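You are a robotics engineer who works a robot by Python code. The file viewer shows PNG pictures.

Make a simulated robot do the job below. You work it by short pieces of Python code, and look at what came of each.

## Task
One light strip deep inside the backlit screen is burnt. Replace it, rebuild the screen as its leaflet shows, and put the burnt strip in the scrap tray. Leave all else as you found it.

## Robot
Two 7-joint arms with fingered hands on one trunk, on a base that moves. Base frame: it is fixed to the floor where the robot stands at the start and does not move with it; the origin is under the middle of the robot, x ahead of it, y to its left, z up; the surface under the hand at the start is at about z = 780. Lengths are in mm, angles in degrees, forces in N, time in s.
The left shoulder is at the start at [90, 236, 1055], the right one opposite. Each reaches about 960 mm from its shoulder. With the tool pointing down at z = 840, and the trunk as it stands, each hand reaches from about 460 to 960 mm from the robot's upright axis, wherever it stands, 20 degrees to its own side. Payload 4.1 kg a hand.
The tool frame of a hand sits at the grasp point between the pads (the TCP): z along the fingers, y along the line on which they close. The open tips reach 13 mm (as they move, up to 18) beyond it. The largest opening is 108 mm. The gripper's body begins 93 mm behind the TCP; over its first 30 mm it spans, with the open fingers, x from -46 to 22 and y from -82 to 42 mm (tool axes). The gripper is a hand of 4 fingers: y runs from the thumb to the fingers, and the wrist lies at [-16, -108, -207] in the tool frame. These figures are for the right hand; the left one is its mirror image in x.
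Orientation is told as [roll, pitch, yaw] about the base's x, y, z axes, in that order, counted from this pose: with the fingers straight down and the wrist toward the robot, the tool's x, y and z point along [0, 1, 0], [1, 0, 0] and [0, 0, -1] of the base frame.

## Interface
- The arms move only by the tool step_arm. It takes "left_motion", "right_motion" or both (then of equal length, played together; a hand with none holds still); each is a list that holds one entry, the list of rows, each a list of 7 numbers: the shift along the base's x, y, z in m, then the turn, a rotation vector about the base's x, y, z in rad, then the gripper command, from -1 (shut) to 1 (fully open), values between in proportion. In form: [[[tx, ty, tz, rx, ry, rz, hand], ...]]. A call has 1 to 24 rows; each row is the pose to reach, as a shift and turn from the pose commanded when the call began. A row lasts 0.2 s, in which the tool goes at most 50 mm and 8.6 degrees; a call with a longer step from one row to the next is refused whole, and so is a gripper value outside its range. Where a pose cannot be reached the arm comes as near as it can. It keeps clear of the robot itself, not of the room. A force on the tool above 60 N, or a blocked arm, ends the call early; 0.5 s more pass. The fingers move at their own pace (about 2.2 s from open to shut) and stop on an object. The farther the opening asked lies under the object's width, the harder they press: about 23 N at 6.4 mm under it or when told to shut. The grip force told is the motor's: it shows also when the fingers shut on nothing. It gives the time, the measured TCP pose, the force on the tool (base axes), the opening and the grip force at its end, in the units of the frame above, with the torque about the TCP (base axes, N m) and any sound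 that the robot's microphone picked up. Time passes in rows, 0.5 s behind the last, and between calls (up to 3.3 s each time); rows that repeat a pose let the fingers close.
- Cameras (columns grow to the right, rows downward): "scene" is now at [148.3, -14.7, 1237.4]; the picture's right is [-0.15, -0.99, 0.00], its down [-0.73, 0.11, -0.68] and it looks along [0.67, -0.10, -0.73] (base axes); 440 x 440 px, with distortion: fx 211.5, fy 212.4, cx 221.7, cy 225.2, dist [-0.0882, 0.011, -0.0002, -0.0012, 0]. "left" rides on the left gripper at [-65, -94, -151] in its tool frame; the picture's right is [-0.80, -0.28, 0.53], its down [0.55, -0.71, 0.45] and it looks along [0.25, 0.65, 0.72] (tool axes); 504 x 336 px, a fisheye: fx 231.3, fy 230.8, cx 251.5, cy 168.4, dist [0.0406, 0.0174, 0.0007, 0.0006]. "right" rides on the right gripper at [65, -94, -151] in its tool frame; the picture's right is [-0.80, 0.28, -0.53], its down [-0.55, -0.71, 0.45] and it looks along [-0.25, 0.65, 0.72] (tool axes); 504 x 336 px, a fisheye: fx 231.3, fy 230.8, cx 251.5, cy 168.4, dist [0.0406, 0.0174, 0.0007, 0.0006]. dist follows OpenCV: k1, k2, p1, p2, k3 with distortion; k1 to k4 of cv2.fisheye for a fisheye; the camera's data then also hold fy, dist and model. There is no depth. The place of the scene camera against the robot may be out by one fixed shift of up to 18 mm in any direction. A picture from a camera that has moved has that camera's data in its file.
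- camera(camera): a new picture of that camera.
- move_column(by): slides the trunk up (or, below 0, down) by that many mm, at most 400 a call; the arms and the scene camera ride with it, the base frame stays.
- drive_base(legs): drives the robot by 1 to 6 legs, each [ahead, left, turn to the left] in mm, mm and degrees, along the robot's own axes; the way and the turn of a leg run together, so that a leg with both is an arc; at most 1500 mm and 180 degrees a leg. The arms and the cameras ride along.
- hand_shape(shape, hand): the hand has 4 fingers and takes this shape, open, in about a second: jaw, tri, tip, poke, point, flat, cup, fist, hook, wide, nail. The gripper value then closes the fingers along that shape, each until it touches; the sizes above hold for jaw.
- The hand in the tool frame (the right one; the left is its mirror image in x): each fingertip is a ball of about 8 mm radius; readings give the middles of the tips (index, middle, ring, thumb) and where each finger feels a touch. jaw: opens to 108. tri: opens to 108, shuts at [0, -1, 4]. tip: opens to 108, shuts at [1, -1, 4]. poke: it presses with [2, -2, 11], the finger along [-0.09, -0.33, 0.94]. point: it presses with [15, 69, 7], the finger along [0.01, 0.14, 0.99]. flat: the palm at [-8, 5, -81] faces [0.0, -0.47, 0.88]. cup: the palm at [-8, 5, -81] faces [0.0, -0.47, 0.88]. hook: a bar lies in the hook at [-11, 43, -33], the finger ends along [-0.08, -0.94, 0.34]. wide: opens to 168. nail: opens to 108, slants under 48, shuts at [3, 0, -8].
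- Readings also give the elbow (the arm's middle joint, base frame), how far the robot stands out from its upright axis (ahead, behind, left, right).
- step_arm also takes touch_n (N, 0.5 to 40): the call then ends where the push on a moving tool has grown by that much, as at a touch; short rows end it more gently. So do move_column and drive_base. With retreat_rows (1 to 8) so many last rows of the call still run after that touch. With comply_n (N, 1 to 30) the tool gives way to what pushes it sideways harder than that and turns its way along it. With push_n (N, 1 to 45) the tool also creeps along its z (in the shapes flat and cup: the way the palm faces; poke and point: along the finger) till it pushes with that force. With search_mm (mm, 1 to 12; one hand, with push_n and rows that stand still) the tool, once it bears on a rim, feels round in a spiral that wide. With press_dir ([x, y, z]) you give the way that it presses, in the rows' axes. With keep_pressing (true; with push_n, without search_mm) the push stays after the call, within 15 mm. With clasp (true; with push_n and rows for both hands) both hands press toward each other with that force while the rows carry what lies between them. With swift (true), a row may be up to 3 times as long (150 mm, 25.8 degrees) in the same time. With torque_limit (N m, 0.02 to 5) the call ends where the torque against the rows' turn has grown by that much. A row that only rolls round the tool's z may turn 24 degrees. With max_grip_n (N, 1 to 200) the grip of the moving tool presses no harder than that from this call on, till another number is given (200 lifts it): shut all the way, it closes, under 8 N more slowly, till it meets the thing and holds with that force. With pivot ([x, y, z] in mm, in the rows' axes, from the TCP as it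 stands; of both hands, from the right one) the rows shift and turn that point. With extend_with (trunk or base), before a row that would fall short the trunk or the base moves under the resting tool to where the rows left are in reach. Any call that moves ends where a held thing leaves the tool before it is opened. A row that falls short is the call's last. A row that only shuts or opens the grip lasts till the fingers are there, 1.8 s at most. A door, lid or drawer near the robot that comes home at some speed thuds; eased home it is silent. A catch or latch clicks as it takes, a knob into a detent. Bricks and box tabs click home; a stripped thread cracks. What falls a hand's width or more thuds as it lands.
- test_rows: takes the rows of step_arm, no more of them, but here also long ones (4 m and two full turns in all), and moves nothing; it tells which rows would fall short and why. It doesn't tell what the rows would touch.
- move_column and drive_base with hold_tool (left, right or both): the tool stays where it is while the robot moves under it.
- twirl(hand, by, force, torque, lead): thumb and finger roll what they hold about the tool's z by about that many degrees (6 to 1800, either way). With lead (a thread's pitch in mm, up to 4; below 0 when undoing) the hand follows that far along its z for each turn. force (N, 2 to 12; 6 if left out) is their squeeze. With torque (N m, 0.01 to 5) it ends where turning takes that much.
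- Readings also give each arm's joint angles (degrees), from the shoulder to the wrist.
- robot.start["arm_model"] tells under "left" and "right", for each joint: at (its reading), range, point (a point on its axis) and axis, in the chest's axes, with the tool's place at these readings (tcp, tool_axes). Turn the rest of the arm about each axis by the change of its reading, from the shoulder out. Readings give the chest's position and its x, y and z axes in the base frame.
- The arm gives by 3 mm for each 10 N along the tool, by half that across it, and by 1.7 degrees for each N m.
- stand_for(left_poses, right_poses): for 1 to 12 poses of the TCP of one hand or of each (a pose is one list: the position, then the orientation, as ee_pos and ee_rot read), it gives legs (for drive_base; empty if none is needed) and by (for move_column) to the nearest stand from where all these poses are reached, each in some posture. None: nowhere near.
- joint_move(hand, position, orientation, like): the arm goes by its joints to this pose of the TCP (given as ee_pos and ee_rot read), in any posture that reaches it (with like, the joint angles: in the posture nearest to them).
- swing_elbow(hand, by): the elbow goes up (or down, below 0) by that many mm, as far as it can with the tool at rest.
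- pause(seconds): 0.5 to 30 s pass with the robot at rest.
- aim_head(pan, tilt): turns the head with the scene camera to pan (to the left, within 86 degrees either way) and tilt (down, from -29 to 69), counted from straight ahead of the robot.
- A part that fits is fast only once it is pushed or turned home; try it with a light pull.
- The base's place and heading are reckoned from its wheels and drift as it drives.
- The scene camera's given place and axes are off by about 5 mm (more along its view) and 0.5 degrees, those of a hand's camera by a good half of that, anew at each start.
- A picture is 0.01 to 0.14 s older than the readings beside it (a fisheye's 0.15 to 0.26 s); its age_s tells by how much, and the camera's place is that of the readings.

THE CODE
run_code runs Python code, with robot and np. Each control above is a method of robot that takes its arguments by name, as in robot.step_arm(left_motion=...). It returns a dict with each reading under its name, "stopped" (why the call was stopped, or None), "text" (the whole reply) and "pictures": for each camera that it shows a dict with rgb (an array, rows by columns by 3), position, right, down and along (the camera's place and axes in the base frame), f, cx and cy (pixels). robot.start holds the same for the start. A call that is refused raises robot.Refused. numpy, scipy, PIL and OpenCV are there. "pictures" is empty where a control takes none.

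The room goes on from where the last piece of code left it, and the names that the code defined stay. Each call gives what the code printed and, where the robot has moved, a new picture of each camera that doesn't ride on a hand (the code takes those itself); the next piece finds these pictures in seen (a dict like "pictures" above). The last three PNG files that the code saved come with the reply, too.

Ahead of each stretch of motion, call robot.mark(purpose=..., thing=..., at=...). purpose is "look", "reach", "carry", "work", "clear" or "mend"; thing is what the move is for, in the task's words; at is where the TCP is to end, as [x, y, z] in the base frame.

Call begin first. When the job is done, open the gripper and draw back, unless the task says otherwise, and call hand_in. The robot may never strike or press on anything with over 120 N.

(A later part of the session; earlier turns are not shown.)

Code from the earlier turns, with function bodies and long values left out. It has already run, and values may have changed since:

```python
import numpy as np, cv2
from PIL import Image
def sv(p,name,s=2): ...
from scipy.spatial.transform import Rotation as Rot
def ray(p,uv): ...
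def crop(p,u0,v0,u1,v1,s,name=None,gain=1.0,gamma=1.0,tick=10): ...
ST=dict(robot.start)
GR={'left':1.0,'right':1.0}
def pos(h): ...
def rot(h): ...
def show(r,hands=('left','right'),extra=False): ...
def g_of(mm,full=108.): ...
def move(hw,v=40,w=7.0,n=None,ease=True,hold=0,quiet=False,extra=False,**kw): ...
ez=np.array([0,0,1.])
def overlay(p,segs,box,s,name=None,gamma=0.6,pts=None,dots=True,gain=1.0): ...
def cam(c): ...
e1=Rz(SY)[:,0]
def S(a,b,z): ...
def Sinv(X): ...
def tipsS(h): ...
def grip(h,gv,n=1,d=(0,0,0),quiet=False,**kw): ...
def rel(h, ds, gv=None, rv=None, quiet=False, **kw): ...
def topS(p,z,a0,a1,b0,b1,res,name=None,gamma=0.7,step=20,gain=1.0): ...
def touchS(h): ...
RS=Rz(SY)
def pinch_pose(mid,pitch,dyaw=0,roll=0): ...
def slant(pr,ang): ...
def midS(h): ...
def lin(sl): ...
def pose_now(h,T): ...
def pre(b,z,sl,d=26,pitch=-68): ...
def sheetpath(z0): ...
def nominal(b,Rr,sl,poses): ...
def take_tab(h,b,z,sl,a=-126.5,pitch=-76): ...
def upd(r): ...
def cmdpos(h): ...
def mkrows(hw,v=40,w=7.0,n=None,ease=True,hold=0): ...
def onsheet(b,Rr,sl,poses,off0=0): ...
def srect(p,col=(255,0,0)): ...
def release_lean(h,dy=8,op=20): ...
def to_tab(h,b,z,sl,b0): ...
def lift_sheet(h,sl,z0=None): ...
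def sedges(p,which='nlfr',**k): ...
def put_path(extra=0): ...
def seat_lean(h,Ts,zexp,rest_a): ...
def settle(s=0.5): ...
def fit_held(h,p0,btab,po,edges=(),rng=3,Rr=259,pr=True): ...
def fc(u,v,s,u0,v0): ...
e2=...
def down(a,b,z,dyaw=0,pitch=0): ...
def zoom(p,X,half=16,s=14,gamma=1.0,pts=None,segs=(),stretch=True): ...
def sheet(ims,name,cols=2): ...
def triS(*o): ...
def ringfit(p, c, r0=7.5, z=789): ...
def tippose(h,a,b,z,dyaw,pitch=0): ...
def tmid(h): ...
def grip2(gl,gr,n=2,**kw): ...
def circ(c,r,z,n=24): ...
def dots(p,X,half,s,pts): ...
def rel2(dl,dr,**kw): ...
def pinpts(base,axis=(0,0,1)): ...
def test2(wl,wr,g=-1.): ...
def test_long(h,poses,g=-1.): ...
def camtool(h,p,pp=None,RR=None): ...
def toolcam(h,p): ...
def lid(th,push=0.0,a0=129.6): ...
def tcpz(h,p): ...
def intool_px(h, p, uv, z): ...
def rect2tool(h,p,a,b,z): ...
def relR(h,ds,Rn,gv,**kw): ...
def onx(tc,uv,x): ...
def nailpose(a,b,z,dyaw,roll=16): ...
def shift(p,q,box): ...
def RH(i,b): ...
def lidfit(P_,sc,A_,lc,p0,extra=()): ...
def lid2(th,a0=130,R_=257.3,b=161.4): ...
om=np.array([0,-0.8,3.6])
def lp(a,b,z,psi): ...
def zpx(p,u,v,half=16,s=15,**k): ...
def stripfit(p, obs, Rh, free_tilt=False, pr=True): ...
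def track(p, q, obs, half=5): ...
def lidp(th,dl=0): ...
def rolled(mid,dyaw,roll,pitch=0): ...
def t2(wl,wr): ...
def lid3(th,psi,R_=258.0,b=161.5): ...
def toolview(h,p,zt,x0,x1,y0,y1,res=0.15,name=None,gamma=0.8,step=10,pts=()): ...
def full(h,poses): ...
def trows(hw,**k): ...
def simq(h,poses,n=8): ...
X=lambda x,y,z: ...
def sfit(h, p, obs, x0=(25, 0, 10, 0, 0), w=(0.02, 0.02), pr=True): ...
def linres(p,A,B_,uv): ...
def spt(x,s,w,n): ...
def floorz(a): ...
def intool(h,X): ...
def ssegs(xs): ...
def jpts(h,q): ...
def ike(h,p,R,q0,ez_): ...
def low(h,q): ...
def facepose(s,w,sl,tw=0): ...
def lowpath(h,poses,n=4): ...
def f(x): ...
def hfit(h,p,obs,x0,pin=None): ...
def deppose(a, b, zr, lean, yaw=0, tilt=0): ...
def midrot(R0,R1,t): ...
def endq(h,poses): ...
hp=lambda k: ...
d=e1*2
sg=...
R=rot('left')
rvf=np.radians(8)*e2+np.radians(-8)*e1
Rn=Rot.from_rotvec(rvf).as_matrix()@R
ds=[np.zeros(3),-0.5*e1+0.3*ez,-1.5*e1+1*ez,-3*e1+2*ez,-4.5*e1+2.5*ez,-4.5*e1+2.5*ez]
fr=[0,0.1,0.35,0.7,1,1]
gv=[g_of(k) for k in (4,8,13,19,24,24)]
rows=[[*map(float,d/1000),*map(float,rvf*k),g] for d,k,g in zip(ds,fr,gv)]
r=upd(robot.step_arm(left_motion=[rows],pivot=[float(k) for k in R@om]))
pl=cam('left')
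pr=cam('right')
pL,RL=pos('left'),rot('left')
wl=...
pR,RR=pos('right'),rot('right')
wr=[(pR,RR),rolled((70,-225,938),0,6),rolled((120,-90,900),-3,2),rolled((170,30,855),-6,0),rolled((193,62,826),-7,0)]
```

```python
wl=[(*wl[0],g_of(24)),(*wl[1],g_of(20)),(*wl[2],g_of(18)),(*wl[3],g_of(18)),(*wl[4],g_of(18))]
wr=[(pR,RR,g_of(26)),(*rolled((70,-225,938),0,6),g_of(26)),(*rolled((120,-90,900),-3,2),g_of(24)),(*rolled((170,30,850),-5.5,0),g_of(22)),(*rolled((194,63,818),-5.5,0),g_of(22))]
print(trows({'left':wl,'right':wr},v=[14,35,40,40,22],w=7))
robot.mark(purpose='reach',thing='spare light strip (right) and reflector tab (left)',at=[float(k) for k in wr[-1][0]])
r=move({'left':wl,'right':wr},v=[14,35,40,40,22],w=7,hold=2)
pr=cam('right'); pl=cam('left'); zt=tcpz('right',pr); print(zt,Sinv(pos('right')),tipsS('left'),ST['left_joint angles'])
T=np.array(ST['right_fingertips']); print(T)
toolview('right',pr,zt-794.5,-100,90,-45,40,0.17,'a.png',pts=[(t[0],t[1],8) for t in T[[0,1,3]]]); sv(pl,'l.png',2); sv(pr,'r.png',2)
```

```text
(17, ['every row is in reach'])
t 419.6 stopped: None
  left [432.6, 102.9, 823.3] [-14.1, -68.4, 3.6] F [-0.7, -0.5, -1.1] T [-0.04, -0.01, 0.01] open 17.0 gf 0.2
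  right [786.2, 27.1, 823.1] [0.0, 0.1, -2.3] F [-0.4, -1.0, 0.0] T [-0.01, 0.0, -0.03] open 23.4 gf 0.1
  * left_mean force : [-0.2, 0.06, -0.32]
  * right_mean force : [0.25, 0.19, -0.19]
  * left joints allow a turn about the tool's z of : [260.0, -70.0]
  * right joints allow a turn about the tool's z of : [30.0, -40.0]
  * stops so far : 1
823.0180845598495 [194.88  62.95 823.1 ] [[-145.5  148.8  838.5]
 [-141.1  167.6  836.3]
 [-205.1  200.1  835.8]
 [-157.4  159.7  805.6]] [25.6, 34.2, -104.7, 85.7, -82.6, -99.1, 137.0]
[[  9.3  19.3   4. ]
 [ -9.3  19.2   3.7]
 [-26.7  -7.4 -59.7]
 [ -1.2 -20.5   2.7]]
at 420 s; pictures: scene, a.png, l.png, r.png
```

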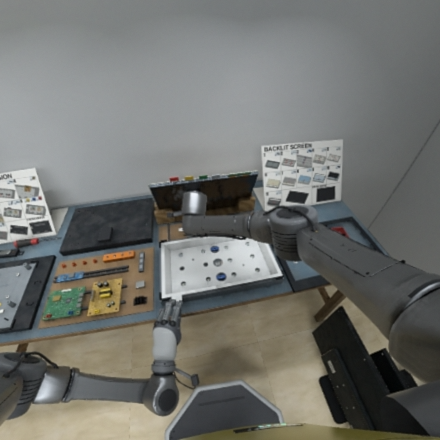

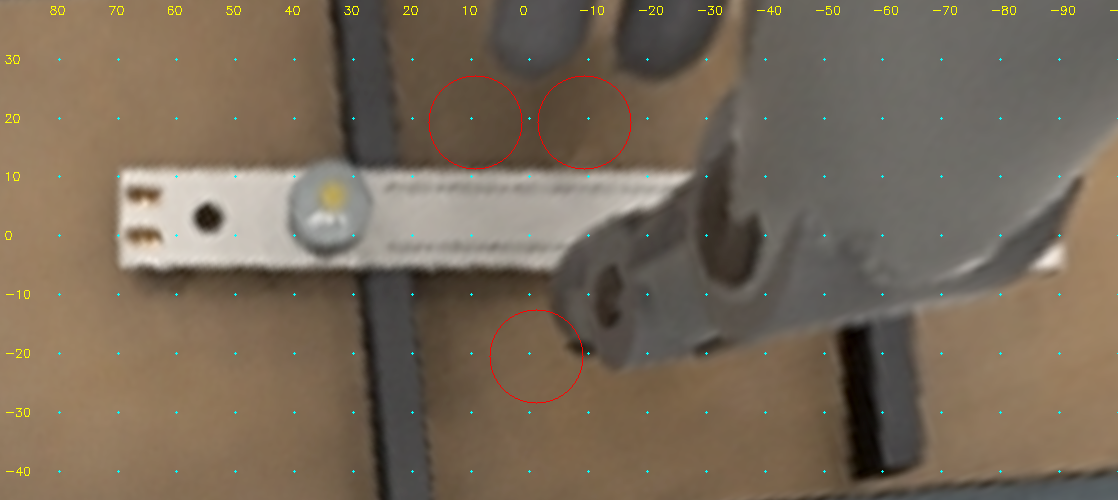

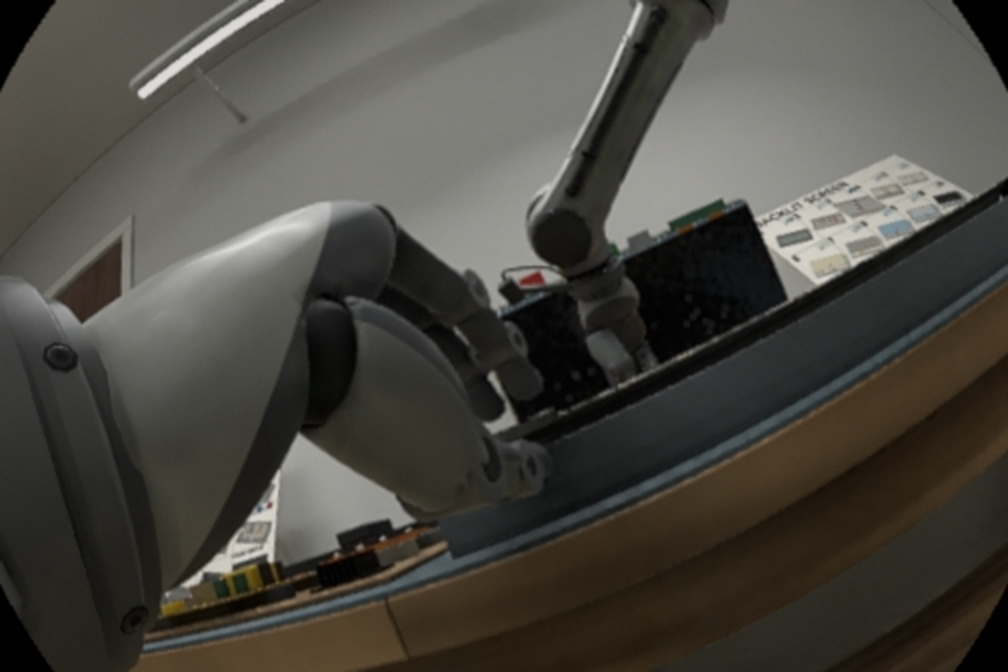

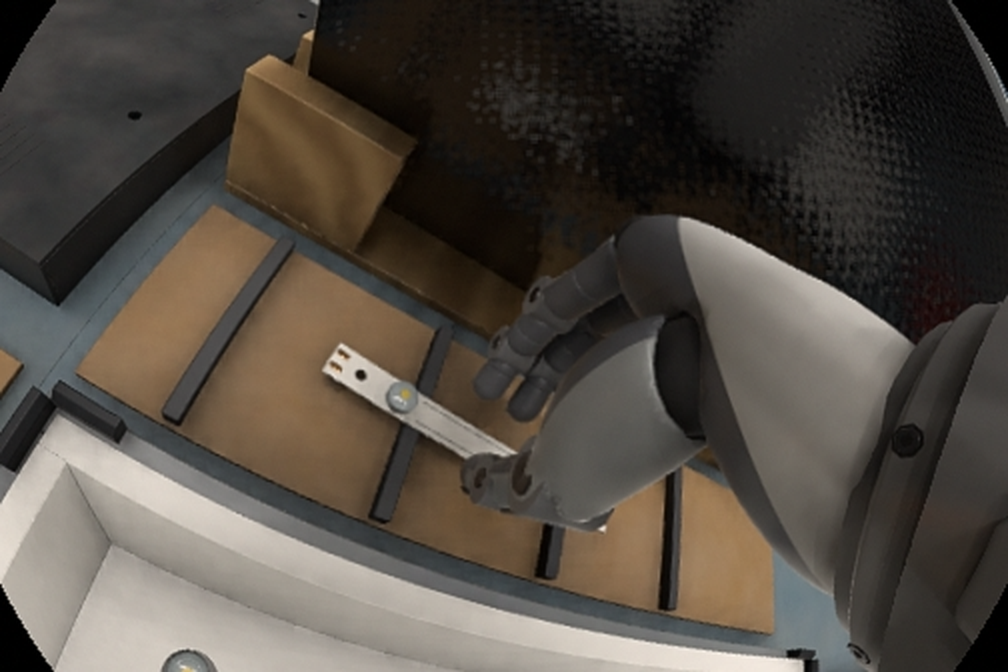

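```python
ps=cam('scene')
tb=lambda z:[(S(-135,b,z),S(-111,b,z-0.8)) for b in (142,178)]+[(S(-135,142,z),S(-135,178,z))]
a=overlay(pl,tb(822),(230,180,310,240),9,gamma=0.6); b=overlay(ps,tb(822),(160,280,200,310),18,gamma=1.0)
Image.fromarray(np.hstack([a,b])).save('a.png')
print(touchS('left') if 'left_touch' in ST else None)
```

```text
None
at 420 s; pictures: a.png
```

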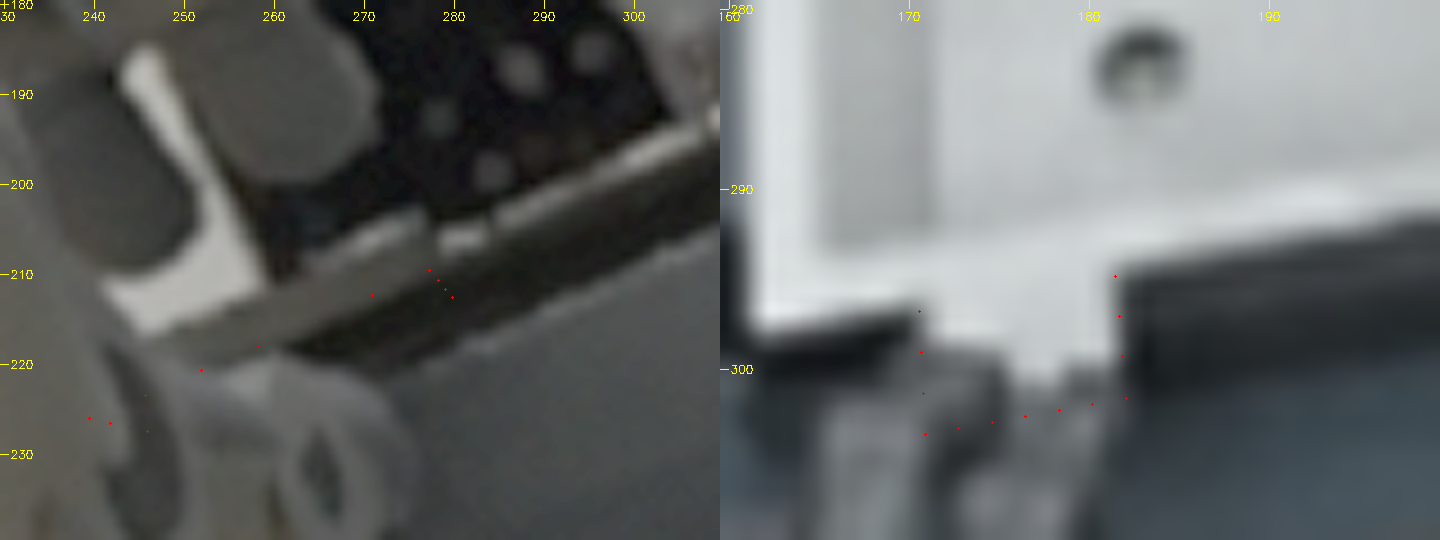

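```python
v=ray(pl,np.array([276.5,204.0]))[0]; o=Sinv(pl['position']); vs=RS.T@v; print(o+vs*(-135.3-o[0])/vs[0])
tl=toolcam('left',pl); v=rot('left')@ray(tl,np.array([276.5,204.0]))[0]; o=Sinv(pos('left')+rot('left')@tl['position']); vs=RS.T@v; print(o+vs*(-135.3-o[0])/vs[0])
wt=slant(pinch_pose((-128.3,161,824.5),-76),-14)
dl=wt[0]-pos('left'); rvl=Rot.from_matrix(wt[1]@rot('left').T).as_rotvec()
R=rot('right'); d=R[:,1]*3.8
dr=[d*0.6+[0,0,-3],d+[0,0,-8],d+[0,0,-14],d+[0,0,-19],d+[0,0,-23],d+[0,0,-25.2],d+[0,0,-25.2],d+[0,0,-25.2]]
fr=[0.1,0.3,0.55,0.8,0.95,1,1,1]
robot.mark(purpose='reach',thing='spare light strip (right) and reflector tab (left)',at=[float(k) for k in pos('right')+dr[-1]])
r=upd(robot.step_arm(left_motion=[[[*map(float,dl*k/1000),*map(float,rvl*k),GR['left']] for k in fr]],right_motion=[[[*map(float,k/1000),0,0,0,GR['right']] for k in dr]],touch_n=4)); show(r); print(tipsS('left'),tipsS('right'))
pr=cam('right'); pl=cam('left'); zt=tcpz('right',pr); print(zt)
T=np.array(ST['right_fingertips']); print(T)
toolview('right',pr,3.0,-100,90,-45,40,0.17,'a.png',pts=[(t[0],t[1],8) for t in T[[0,1,3]]]); crop(pl,215,170,315,260,9,'b.png',gamma=0.6);
```

```text
[-135.3   140.65  826.62]
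[-135.3   142.2   825.95]
t 421.8 stopped: stopped in row 8 (right hand): the force on the tool changed by as much as was asked; the commanded pose now lies on the row's line, as far along as the tool got
  left [454.6, 105.0, 826.1] [-13.4, -75.9, 3.0] F [-0.6, 1.1, 0.1] T [0.0, 0.02, -0.01] open 17.0 gf 0.0
  right [789.6, 27.7, 797.7] [0.0, 0.2, -2.3] F [-0.7, -0.1, 1.3] T [0.02, 0.01, -0.01] open 22.9 gf 0.0
  * left_mean force : [-0.3, -0.36, -0.24]
  * right_mean force : [-0.4, 0.26, 2.81]
  * right_touch : [None, None, None, [3.1, -23.9, 13.4]]
  * left joints allow a turn about the tool's z of : [250.0, -50.0]
  * right joints allow a turn about the tool's z of : [20.0, -30.0]
  * stops so far : 1
  * stopped in row 8 (right hand) : the force on the tool changed by as much as was asked; the commanded pose now lies on the row's line, as far along as the tool got
[[-125.4  149.6  842.2]
 [-120.8  168.4  840.7]
 [-184.3  200.8  831.9]
 [-132.9  160.5  808. ]] [[218.4  70.7 793.6]
 [216.5  52.2 793.9]
 [188.5  37.5 857.4]
 [177.8  64.2 795.1]]
797.7863993553214
[[  9.3  19.3   4. ]
 [ -9.3  19.2   3.7]
 [-26.7  -7.4 -59.7]
 [ -1.2 -20.5   2.7]]
at 422 s; pictures: scene, a.png, b.png
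```

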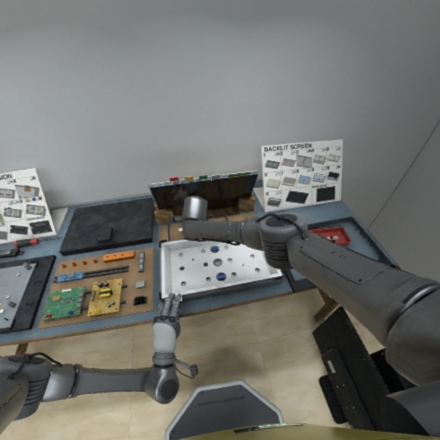

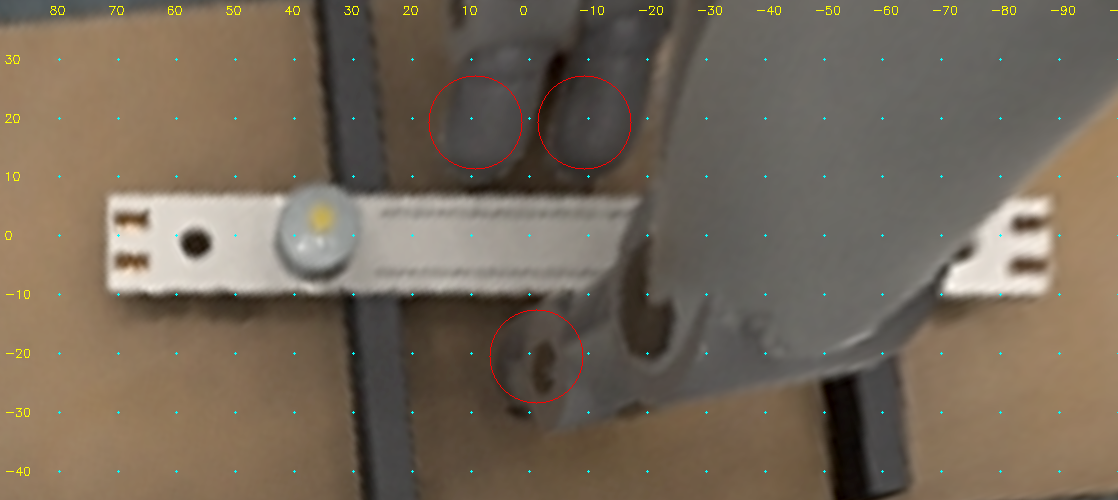

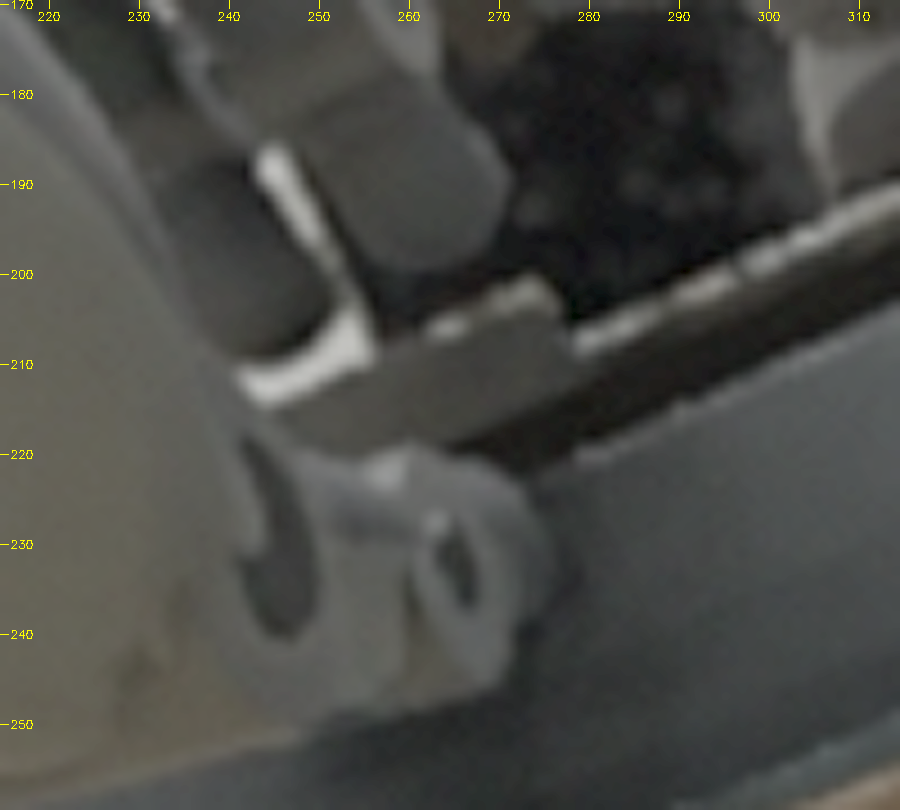

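```python
r=grip('left',-1,n=2,max_grip_n=200,quiet=True); print(r['stopped'],r['left_grasp_force'],r.get('left_mean force'),midS('left').round(1),touchS('left'))
r=rel('right',[[0,0,0.5]]*4,gv=[GR['right'],-1,-1,-1],max_grip_n=10)
pr=cam('right'); T=np.array(ST['right_fingertips']); print(T,tcpz('right',pr))
toolview('right',pr,3.0,-100,90,-45,40,0.17,'a.png',pts=[(t[0],t[1],8) for t in T[[0,1,3]]]);
```

```text
None 23.2 [0.03, -0.1, 0.07] [-128.4  160.8  824.7] [[-129.6, 149.5, 827.3], [-120.4, 175.0, 823.6], None, [-130.1, 158.8, 825.1]]
t 425.0 stopped: None
  right [789.2, 27.4, 798.0] [0.0, 0.1, -2.3] F [-0.2, -0.5, 0.3] T [0.01, 0.0, -0.02] open 11.4 gf 10.7
  * left_mean force : [0.51, 0.77, 0.24]
  * left_touch : [[-10.0, -0.1, 4.5], [10.0, 1.4, 4.7], None, [-1.5, 0.1, 2.2]]
  * right_mean force : [0.01, -0.06, 0.46]
  * right_touch : [[8.9, 7.0, 4.0], [-8.8, 6.6, 3.6], None, [-0.1, -9.0, 3.6]]
  * right joints allow a turn about the tool's z of : [20.0, -30.0]
  * stops so far : 1
[[211.9  70.5 794.4]
 [210.5  52.5 794.4]
 [188.1  36.8 863.8]
 [183.4  64.4 795.1]]
[[  8.8  13.2   3.6]
 [ -9.3  13.6   3.6]
 [-27.1  -7.2 -65.8]
 [ -0.1 -14.6   2.9]] 797.7680845598495
at 425 s; pictures: scene, a.png
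```

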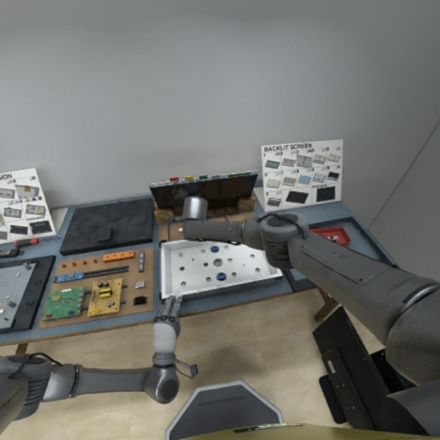

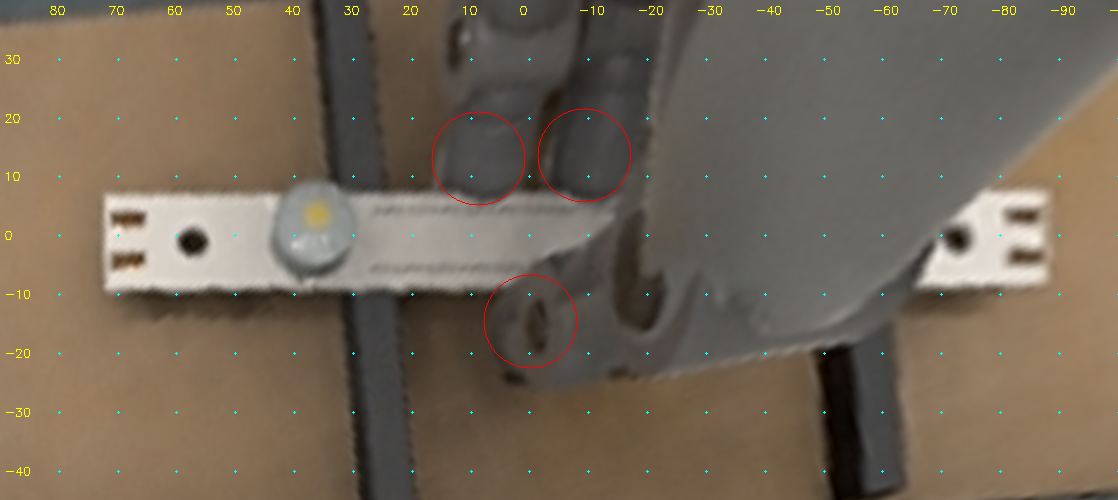

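```python
pR,RR=pos('right'),rot('right')
wr=[(pR+ez*14,RR),(pR+ez*42-e1*16,RR),rolled((120,-70,858),-2,0),rolled((40,-240,858),0,0),rolled((0,-315,855),0,0)]
print(trows({'right':wr},v=[9,18,40,45,35],w=7))
robot.mark(purpose='carry',thing='spare light strip',at=[float(k) for k in wr[-1][0]])
r=move({'right':wr},v=[9,18,40,45,35],w=7)
pr=cam('right'); T=np.array(ST['right_fingertips']); print(T)
toolview('right',pr,3.0,-100,90,-45,40,0.17,'a.png',pts=[(t[0],t[1],8) for t in T[[0,1,3]]]);
if r['stopped'] is None and r['right_opening']>9:
    wl=[lid3(th,0,R_=np.interp(th,[2.5,35,72],[258.6,257.2,256.6]),b=160.8) for th in (6,12,20,30,40,50,60,66,72)]
    print(trows({'left':wl},v=26,w=6.0))
    robot.mark(purpose='work',thing='reflector (raise it like a lid)',at=[float(k) for k in wl[-1][0]])
    r=move({'left':wl},v=26,w=6.0,hold=2)
    pr=cam('right'); ps=cam('scene'); sv(pr,'r.png',2); crop(ps,130,150,300,320,6,'s.png',gamma=0.9); print(midS('left'))
```

```text
(15, ['every row is in reach'])
t 429.2 stopped: None
  right [614.7, -363.8, 859.4] [0.1, 0.0, 3.2] F [0.4, -0.4, -0.8] T [-0.02, 0.0, 0.02] open 12.7 gf 10.5
  * left_touch : [[-8.5, -0.9, 4.7], [9.6, 1.5, 5.1], None, [-2.0, -0.7, 1.6]]
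  * right_touch : [[8.7, 6.9, 4.1], [-9.9, 6.8, 3.4], None, [0.5, -9.4, 2.9]]
  * right joints allow a turn about the tool's z of : [130.0, -360.0]
  * stops so far : 1
[[  8.4  11.6   4.5]
 [-10.1  13.7   4.4]
 [-26.9  -4.3 -71.5]
 [ -0.1 -14.6   2.9]]
(14, ['every row is in reach'])
t 433.7 stopped: None
  left [634.7, 117.8, 1060.9] [-14.1, -18.1, 3.4] F [-1.0, -0.8, 1.2] T [-0.02, -0.01, -0.06] open 0.0 gf 22.8
  * left_mean force : [0.19, -0.1, 0.32]
  * left_touch : [[-9.7, 1.7, 3.6], [8.2, 0.8, 4.0], None, [-1.6, 0.1, 3.2]]
  * right_mean force : [-0.07, -0.12, 0.11]
  * right_touch : [[10.3, 7.9, 4.5], [-9.5, 6.5, 3.9], None, [0.1, -8.8, 3.0]]
  * left joints allow a turn about the tool's z of : [360.0, -80.0]
  * stops so far : 1
[  49.51  161.08 1058.47]
at 434 s; pictures: scene, a.png, r.png, s.png
```

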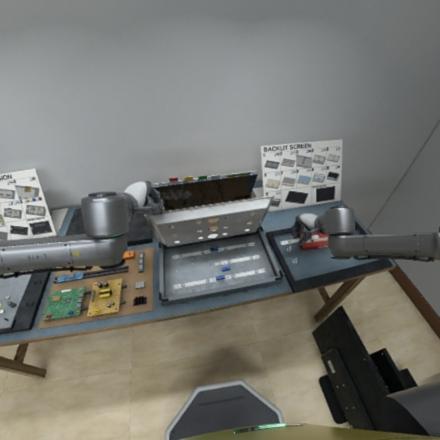

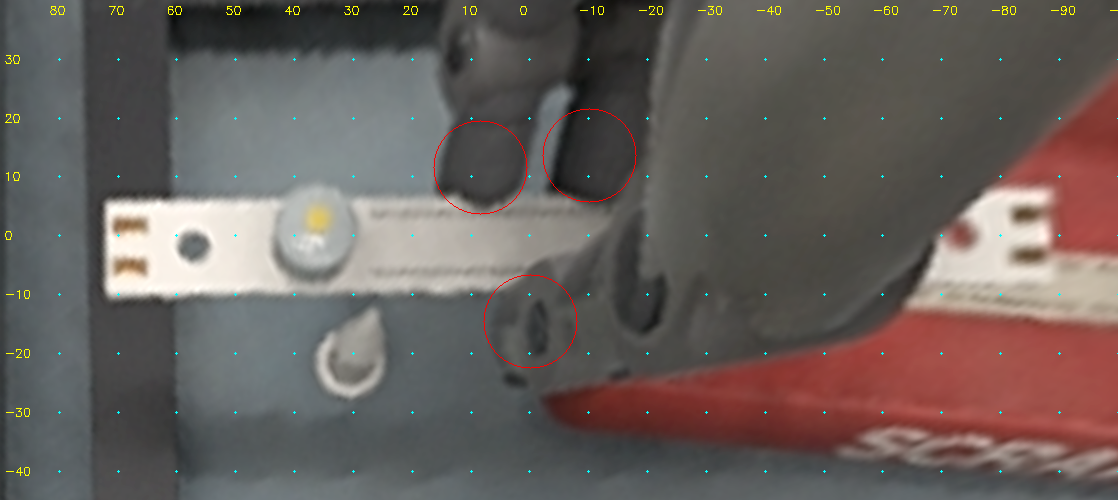

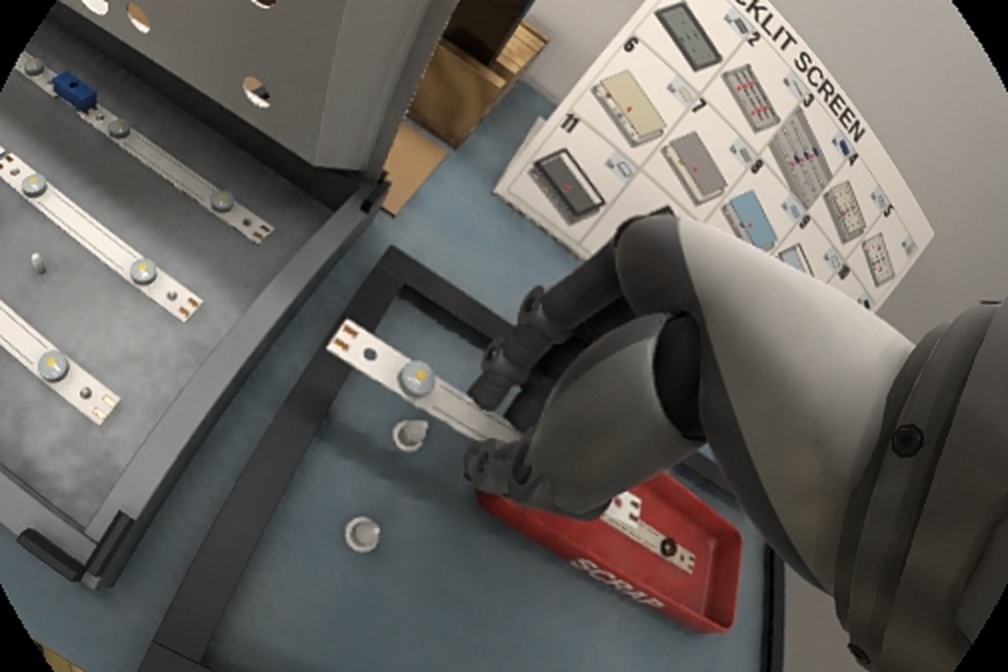

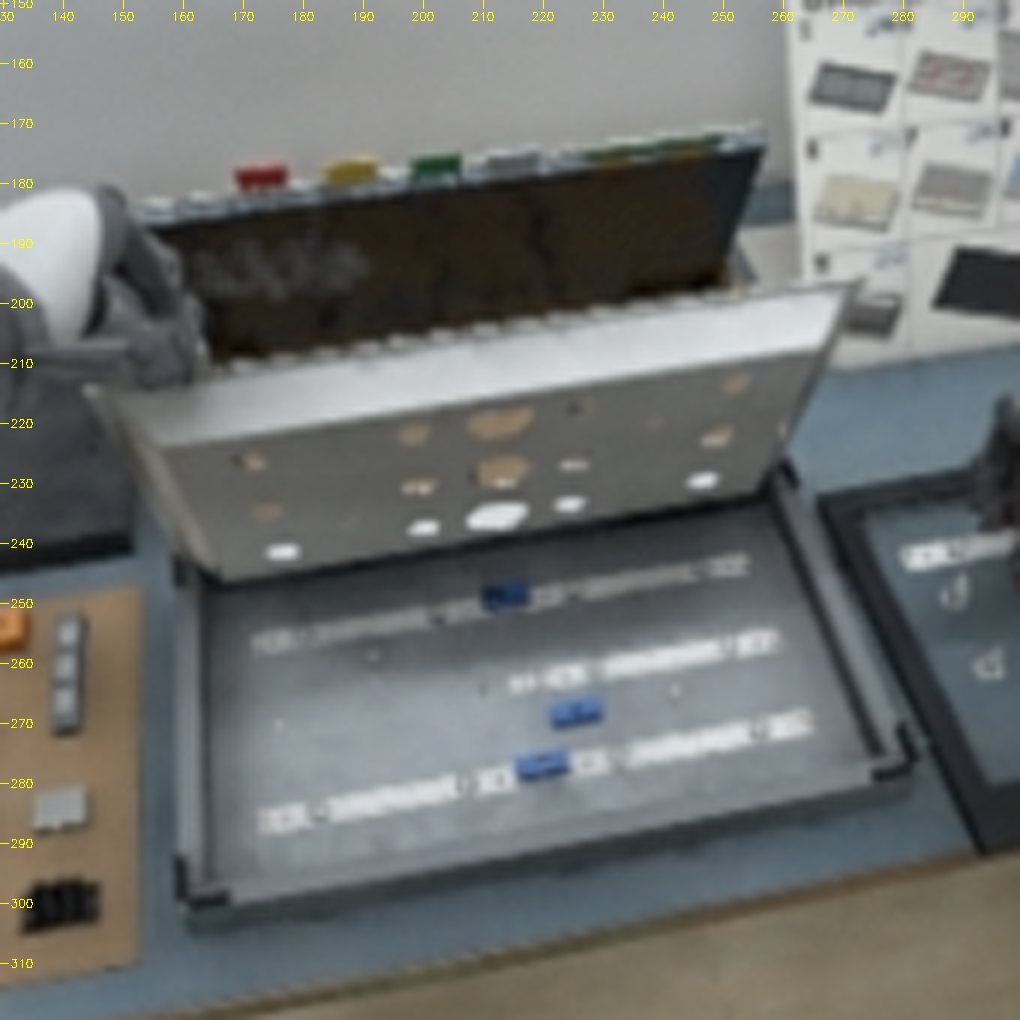

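```python
wr=[rolled((-15,-150,850),0,0),rolled((-8,40,835),0,0),rolled((6,99,813),0.5,0)]
print(trows({'right':wr},v=[42,42,22],w=7))
robot.mark(purpose='carry',thing='spare light strip',at=[float(k) for k in S(8.8,99.7,798)])
r=move({'right':wr},v=[42,42,22],w=7,hold=2)
pr=cam('right'); T=np.array(ST['right_fingertips']); zt=tcpz('right',pr); print(T,zt,Sinv(pos('right')))
a=toolview('right',pr,3.0,-110,90,-35,35,0.17,pts=[(t[0],t[1],8) for t in T[[0,1,3]]]); b=toolview('right',pr,zt-784.3,-110,90,-35,35,0.17)
Image.fromarray(np.vstack([a,b])).save('a.png'); sv(pr,'r.png',2)
```

```text
(13, ['every row is in reach'])
t 437.9 stopped: None
  right [597.8, 54.3, 814.3] [0.0, 0.3, 4.1] F [0.8, 0.1, 0.0] T [0.01, 0.01, -0.01] open 11.8 gf 9.5
  * left_mean force : [-0.71, -0.74, 2.41]
  * left_touch : [[-10.3, 0.7, 2.4], [8.5, 0.7, 4.3], None, [-1.0, 0.3, 2.7]]
  * right_mean force : [0.04, -0.02, -0.09]
  * right_touch : [[9.5, 6.6, 3.8], [-10.1, 7.5, 4.3], None, [0.0, -9.2, 2.2]]
  * right joints allow a turn about the tool's z of : [100.0, -140.0]
  * stops so far : 1
[[ 10.3  12.3   4. ]
 [-10.2  11.3   4. ]
 [-26.9  -4.3 -71.5]
 [ -0.1 -14.6   2.9]] 814.5049446352425 [  8.44 101.34 814.3 ]
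at 438 s; pictures: scene, a.png, r.png
```

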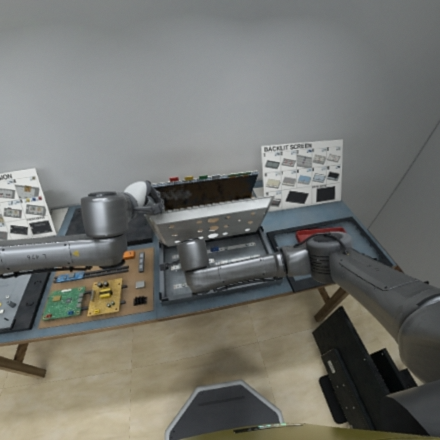

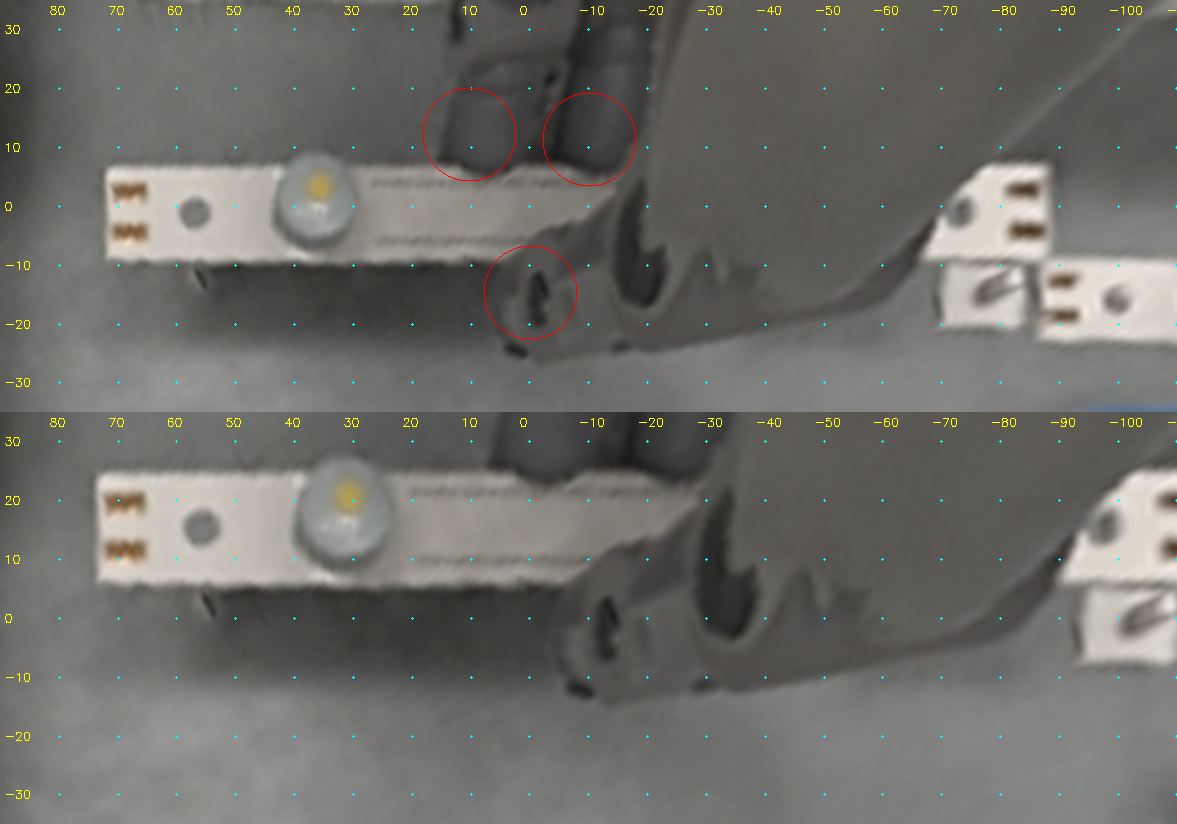

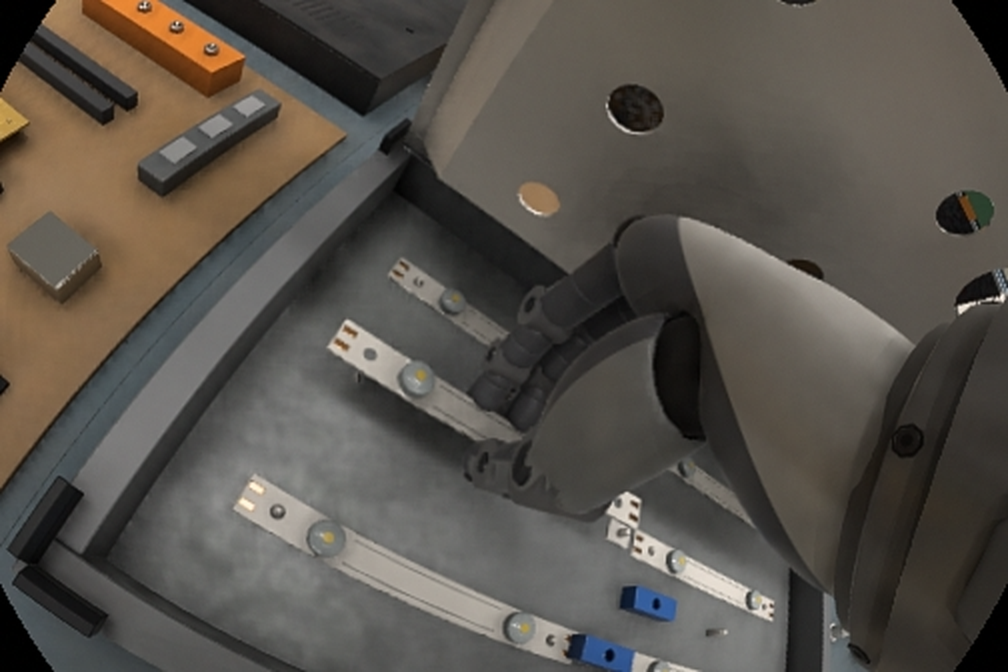

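```python
def patch(h,p,zt,x,y,half=14,res=0.075,step=5):
    im=toolview(h,p,zt,x-half,x+half,y-half,y+half,res,step=step,gamma=1.0); return im
def stretchp(p,lo,hi):
    q=dict(p); q['rgb']=(np.clip((p['rgb'].astype(float)-lo)/(hi-lo),0,1)*255).astype(np.uint8); return q
z1=zt-786.2
r1=[patch('right',stretchp(pr,30,140),zt-784.3,55,2),patch('right',pr,z1,58,-70),patch('right',pr,z1,58,70)]
r2=[patch('right',pr,z1,-76,-70),patch('right',pr,z1,-124,0),patch('right',pr,z1,-262,0)]
r3=[patch('right',pr,2.9,61,-1),patch('right',pr,2.9,-77,-1),patch('right',pr,z1,-101,0)]
Image.fromarray(np.vstack([np.hstack(k) for k in (r1,r2,r3)])).save('a.png')
```

```text
at 438 s; pictures: a.png
```

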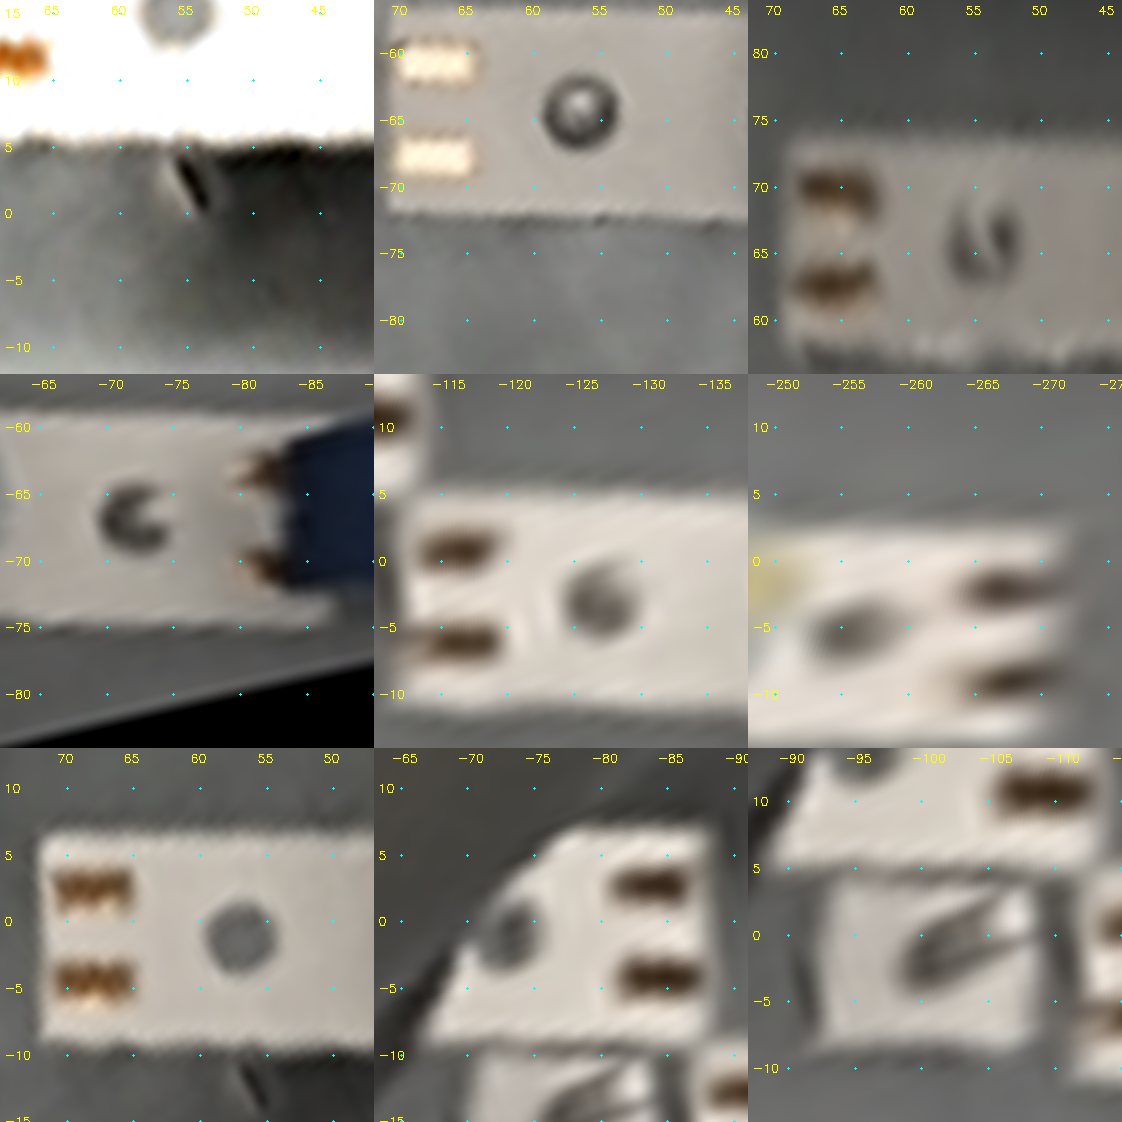

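```python
R=rot('right'); d=R@np.array([-1.6,1.4,0]); d[2]=0
rv=np.array([0,0,-np.radians(1.25)])
ds=[d*.5+[0,0,-3],d+[0,0,-7],d+[0,0,-11],d+[0,0,-14],d+[0,0,-16],d+[0,0,-17.3],d+[0,0,-18],d+[0,0,-18],d+[0,0,-18]]
r=rel('right',ds,rv=[rv*.5]+[rv]*8,touch_n=2.5)
pr=cam('right'); T=np.array(ST['right_fingertips']); zt=tcpz('right',pr); print(T,zt)
def seatview(pr,z1,name='a.png'):
    r1=[patch('right',pr,2.7,61,-1),patch('right',pr,z1,60,-66),patch('right',pr,z1,60,64)]
    r2=[patch('right',pr,2.7,-77,-1),patch('right',pr,z1,-122,0),patch('right',pr,z1,-76,-66)]
    Image.fromarray(np.vstack([np.hstack(k) for k in (r1,r2)])).save(name)
seatview(pr,11.7)
```

```text
t 439.9 stopped: stopped in row 7 (right hand): the force on the tool changed by as much as was asked; the commanded pose now lies on the row's line, as far along as the tool got
  right [598.1, 52.2, 798.7] [-0.2, 0.3, 3.1] F [-0.7, -0.5, 1.2] T [0.02, -0.03, -0.01] open 11.1 gf 10.2
  * left_touch : [[-10.3, 1.4, 2.6], [7.5, 1.5, 3.5], None, [-1.0, -0.5, 3.2]]
  * right_touch : [[9.6, 7.2, 4.4], [-9.6, 7.3, 3.4], None, [0.2, -9.3, 3.0]]
  * right joints allow a turn about the tool's z of : [90.0, -90.0]
  * stops so far : 1
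  * stopped in row 7 (right hand) : the force on the tool changed by as much as was asked; the commanded pose now lies on the row's line, as far along as the tool got
[[ 20.7 108.7 793.8]
 [ 19.8  88.9 794.7]
 [  4.5  72.6 870.3]
 [ -6.   99.2 795.9]]
[[  9.6  12.1   4.8]
 [-10.2  11.3   4. ]
 [-26.9  -4.3 -71.5]
 [ -0.1 -14.6   2.9]] 798.968849216677
at 440 s; pictures: scene, a.png
```

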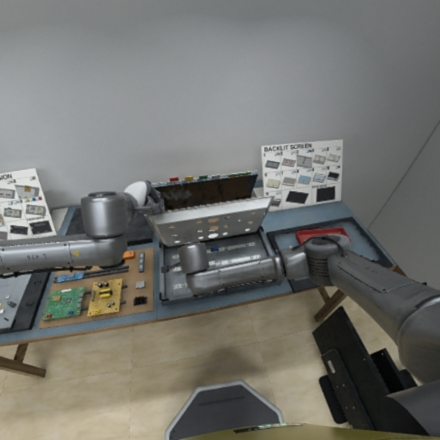

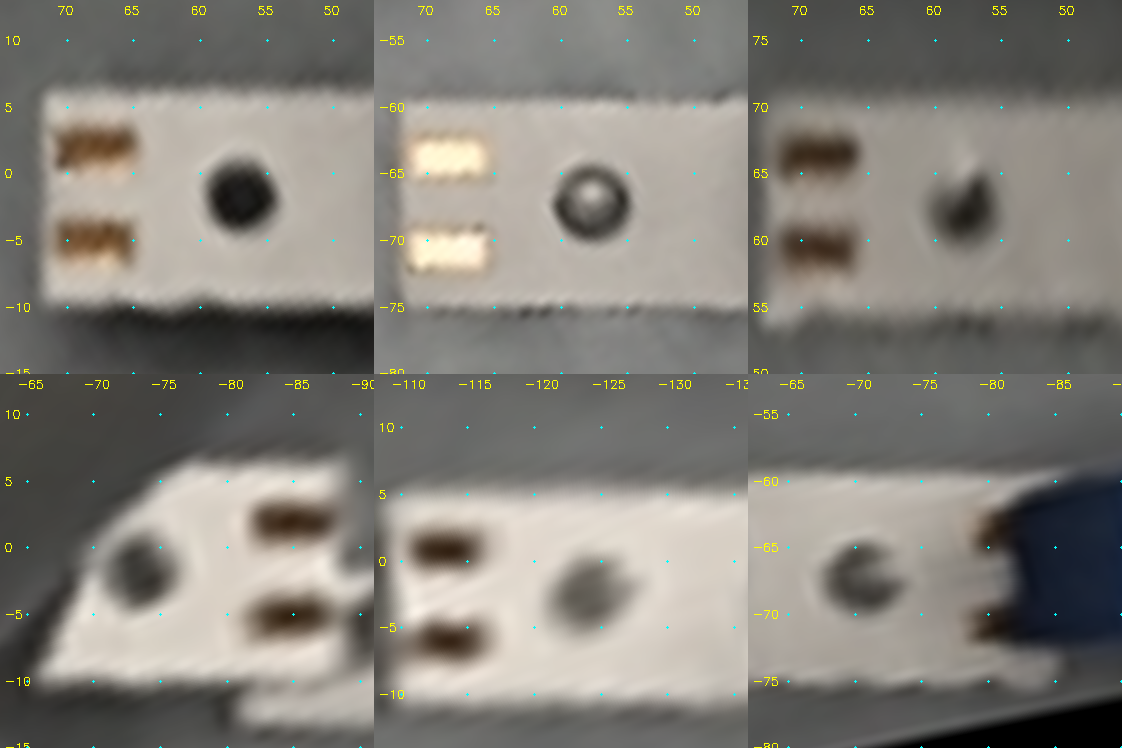

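```python
R=rot('right'); d=R@np.array([0.6,0.3,0]); d[2]=0
r=rel('right',[d+[0,0,-0.8],d+[0,0,-1.5],d+[0,0,-1.8],d+[0,0,-1.8],d+[0,0,-1.8],d+[0,0,-1.8]],max_grip_n=4)
pr=cam('right'); T=np.array(ST['right_fingertips']); zt=tcpz('right',pr); print(T,zt)
seatview(pr,11.7)
```

```text
t 441.6 stopped: None
  right [600.0, 53.0, 797.5] [-0.1, -0.2, 2.8] F [-0.8, -2.8, 3.4] T [-0.02, -0.17, -0.09] open 12.1 gf 4.1
  * left_mean force : [0.29, -0.48, 0.25]
  * left_touch : [[-9.3, 0.9, 4.4], [7.7, 1.6, 4.1], None, [-1.4, 0.1, 2.7]]
  * right_mean force : [-1.11, -2.35, 4.11]
  * right_touch : [[9.8, 6.0, 4.9], [-7.0, 29.4, 1.0], None, [0.3, -10.4, 2.4]]
  * right joints allow a turn about the tool's z of : [90.0, -90.0]
  * stops so far : 1
[[ 23.  110.1 793.8]
 [ 21.9  91.4 792.8]
 [  4.4  73.1 865.5]
 [ -5.4 100.5 795.3]]
[[ 10.3  12.3   3.7]
 [ -8.4  11.4   4.8]
 [-27.   -5.6 -68. ]
 [  0.4 -16.    2.1]] 797.9213584070133
at 442 s; pictures: scene, a.png
```

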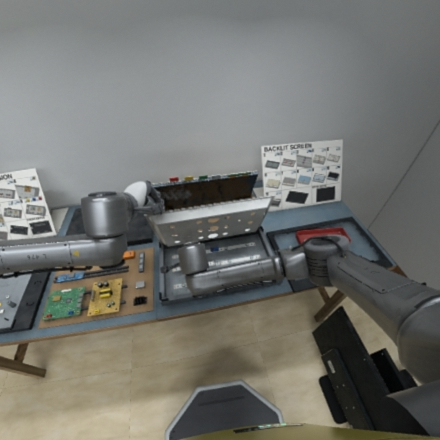

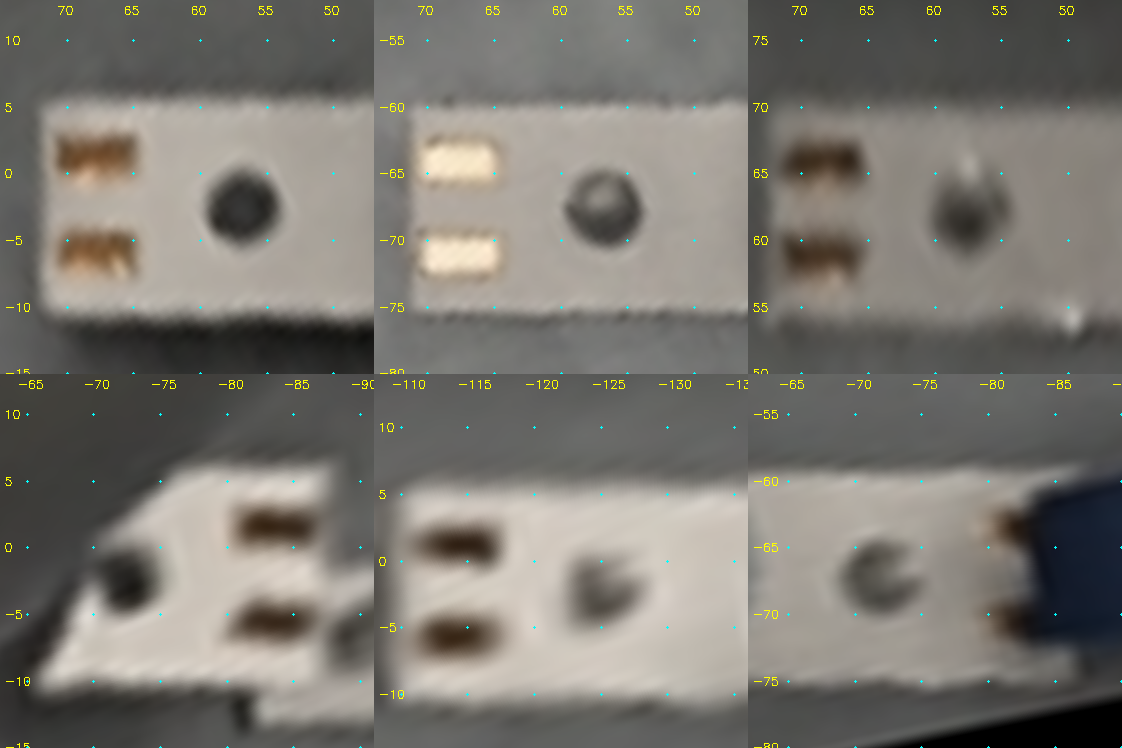

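```python
robot.mark(purpose='clear',thing='spare light strip (let it onto its studs)',at=[float(k) for k in pos('right')])
d=np.array([0,0,0.9])-e1*0.2-e2*0.2
r=rel('right',[d]*5,gv=[-1,-1,g_of(19),g_of(19),g_of(19)])
pr=cam('right'); T=np.array(ST['right_fingertips']); zt=tcpz('right',pr); print(T,zt)
toolview('right',pr,13,-140,90,-35,35,0.19,'a.png'); 
r1=[patch('right',pr,13,61,-1),patch('right',pr,13,60,-66),patch('right',pr,13,60,64)]
r2=[patch('right',pr,13,-80,-1),patch('right',pr,13,-122,0),patch('right',pr,13,-76,-66)]
Image.fromarray(np.vstack([np.hstack(k) for k in (r1,r2)])).save('b.png')
```

```text
t 443.9 stopped: None
  right [597.5, 52.0, 798.0] [0.0, -0.1, 2.9] F [-2.4, -1.5, 3.7] T [-0.04, -0.12, -0.06] open 17.4 gf 0.1
  * left_mean force : [0.07, -0.45, 0.22]
  * left_touch : [[-9.7, 1.2, 3.9], [7.5, 1.8, 4.1], None, [-1.3, -1.2, 2.6]]
  * right_mean force : [-1.21, -1.3, 3.01]
  * right_touch : [None, [-6.2, 32.0, 2.2], None, None]
  * right joints allow a turn about the tool's z of : [90.0, -90.0]
  * stops so far : 1
[[ 23.2 108.4 794.2]
 [ 23.3  89.9 795.1]
 [  2.   72.1 866. ]
 [-11.1  97.8 794.4]]
[[  9.5  15.1   3.8]
 [ -9.   15.4   2.9]
 [-27.   -5.6 -68. ]
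 [ -1.4 -19.1   3.6]] 798.0321454262439
at 444 s; pictures: scene, a.png, b.png
```

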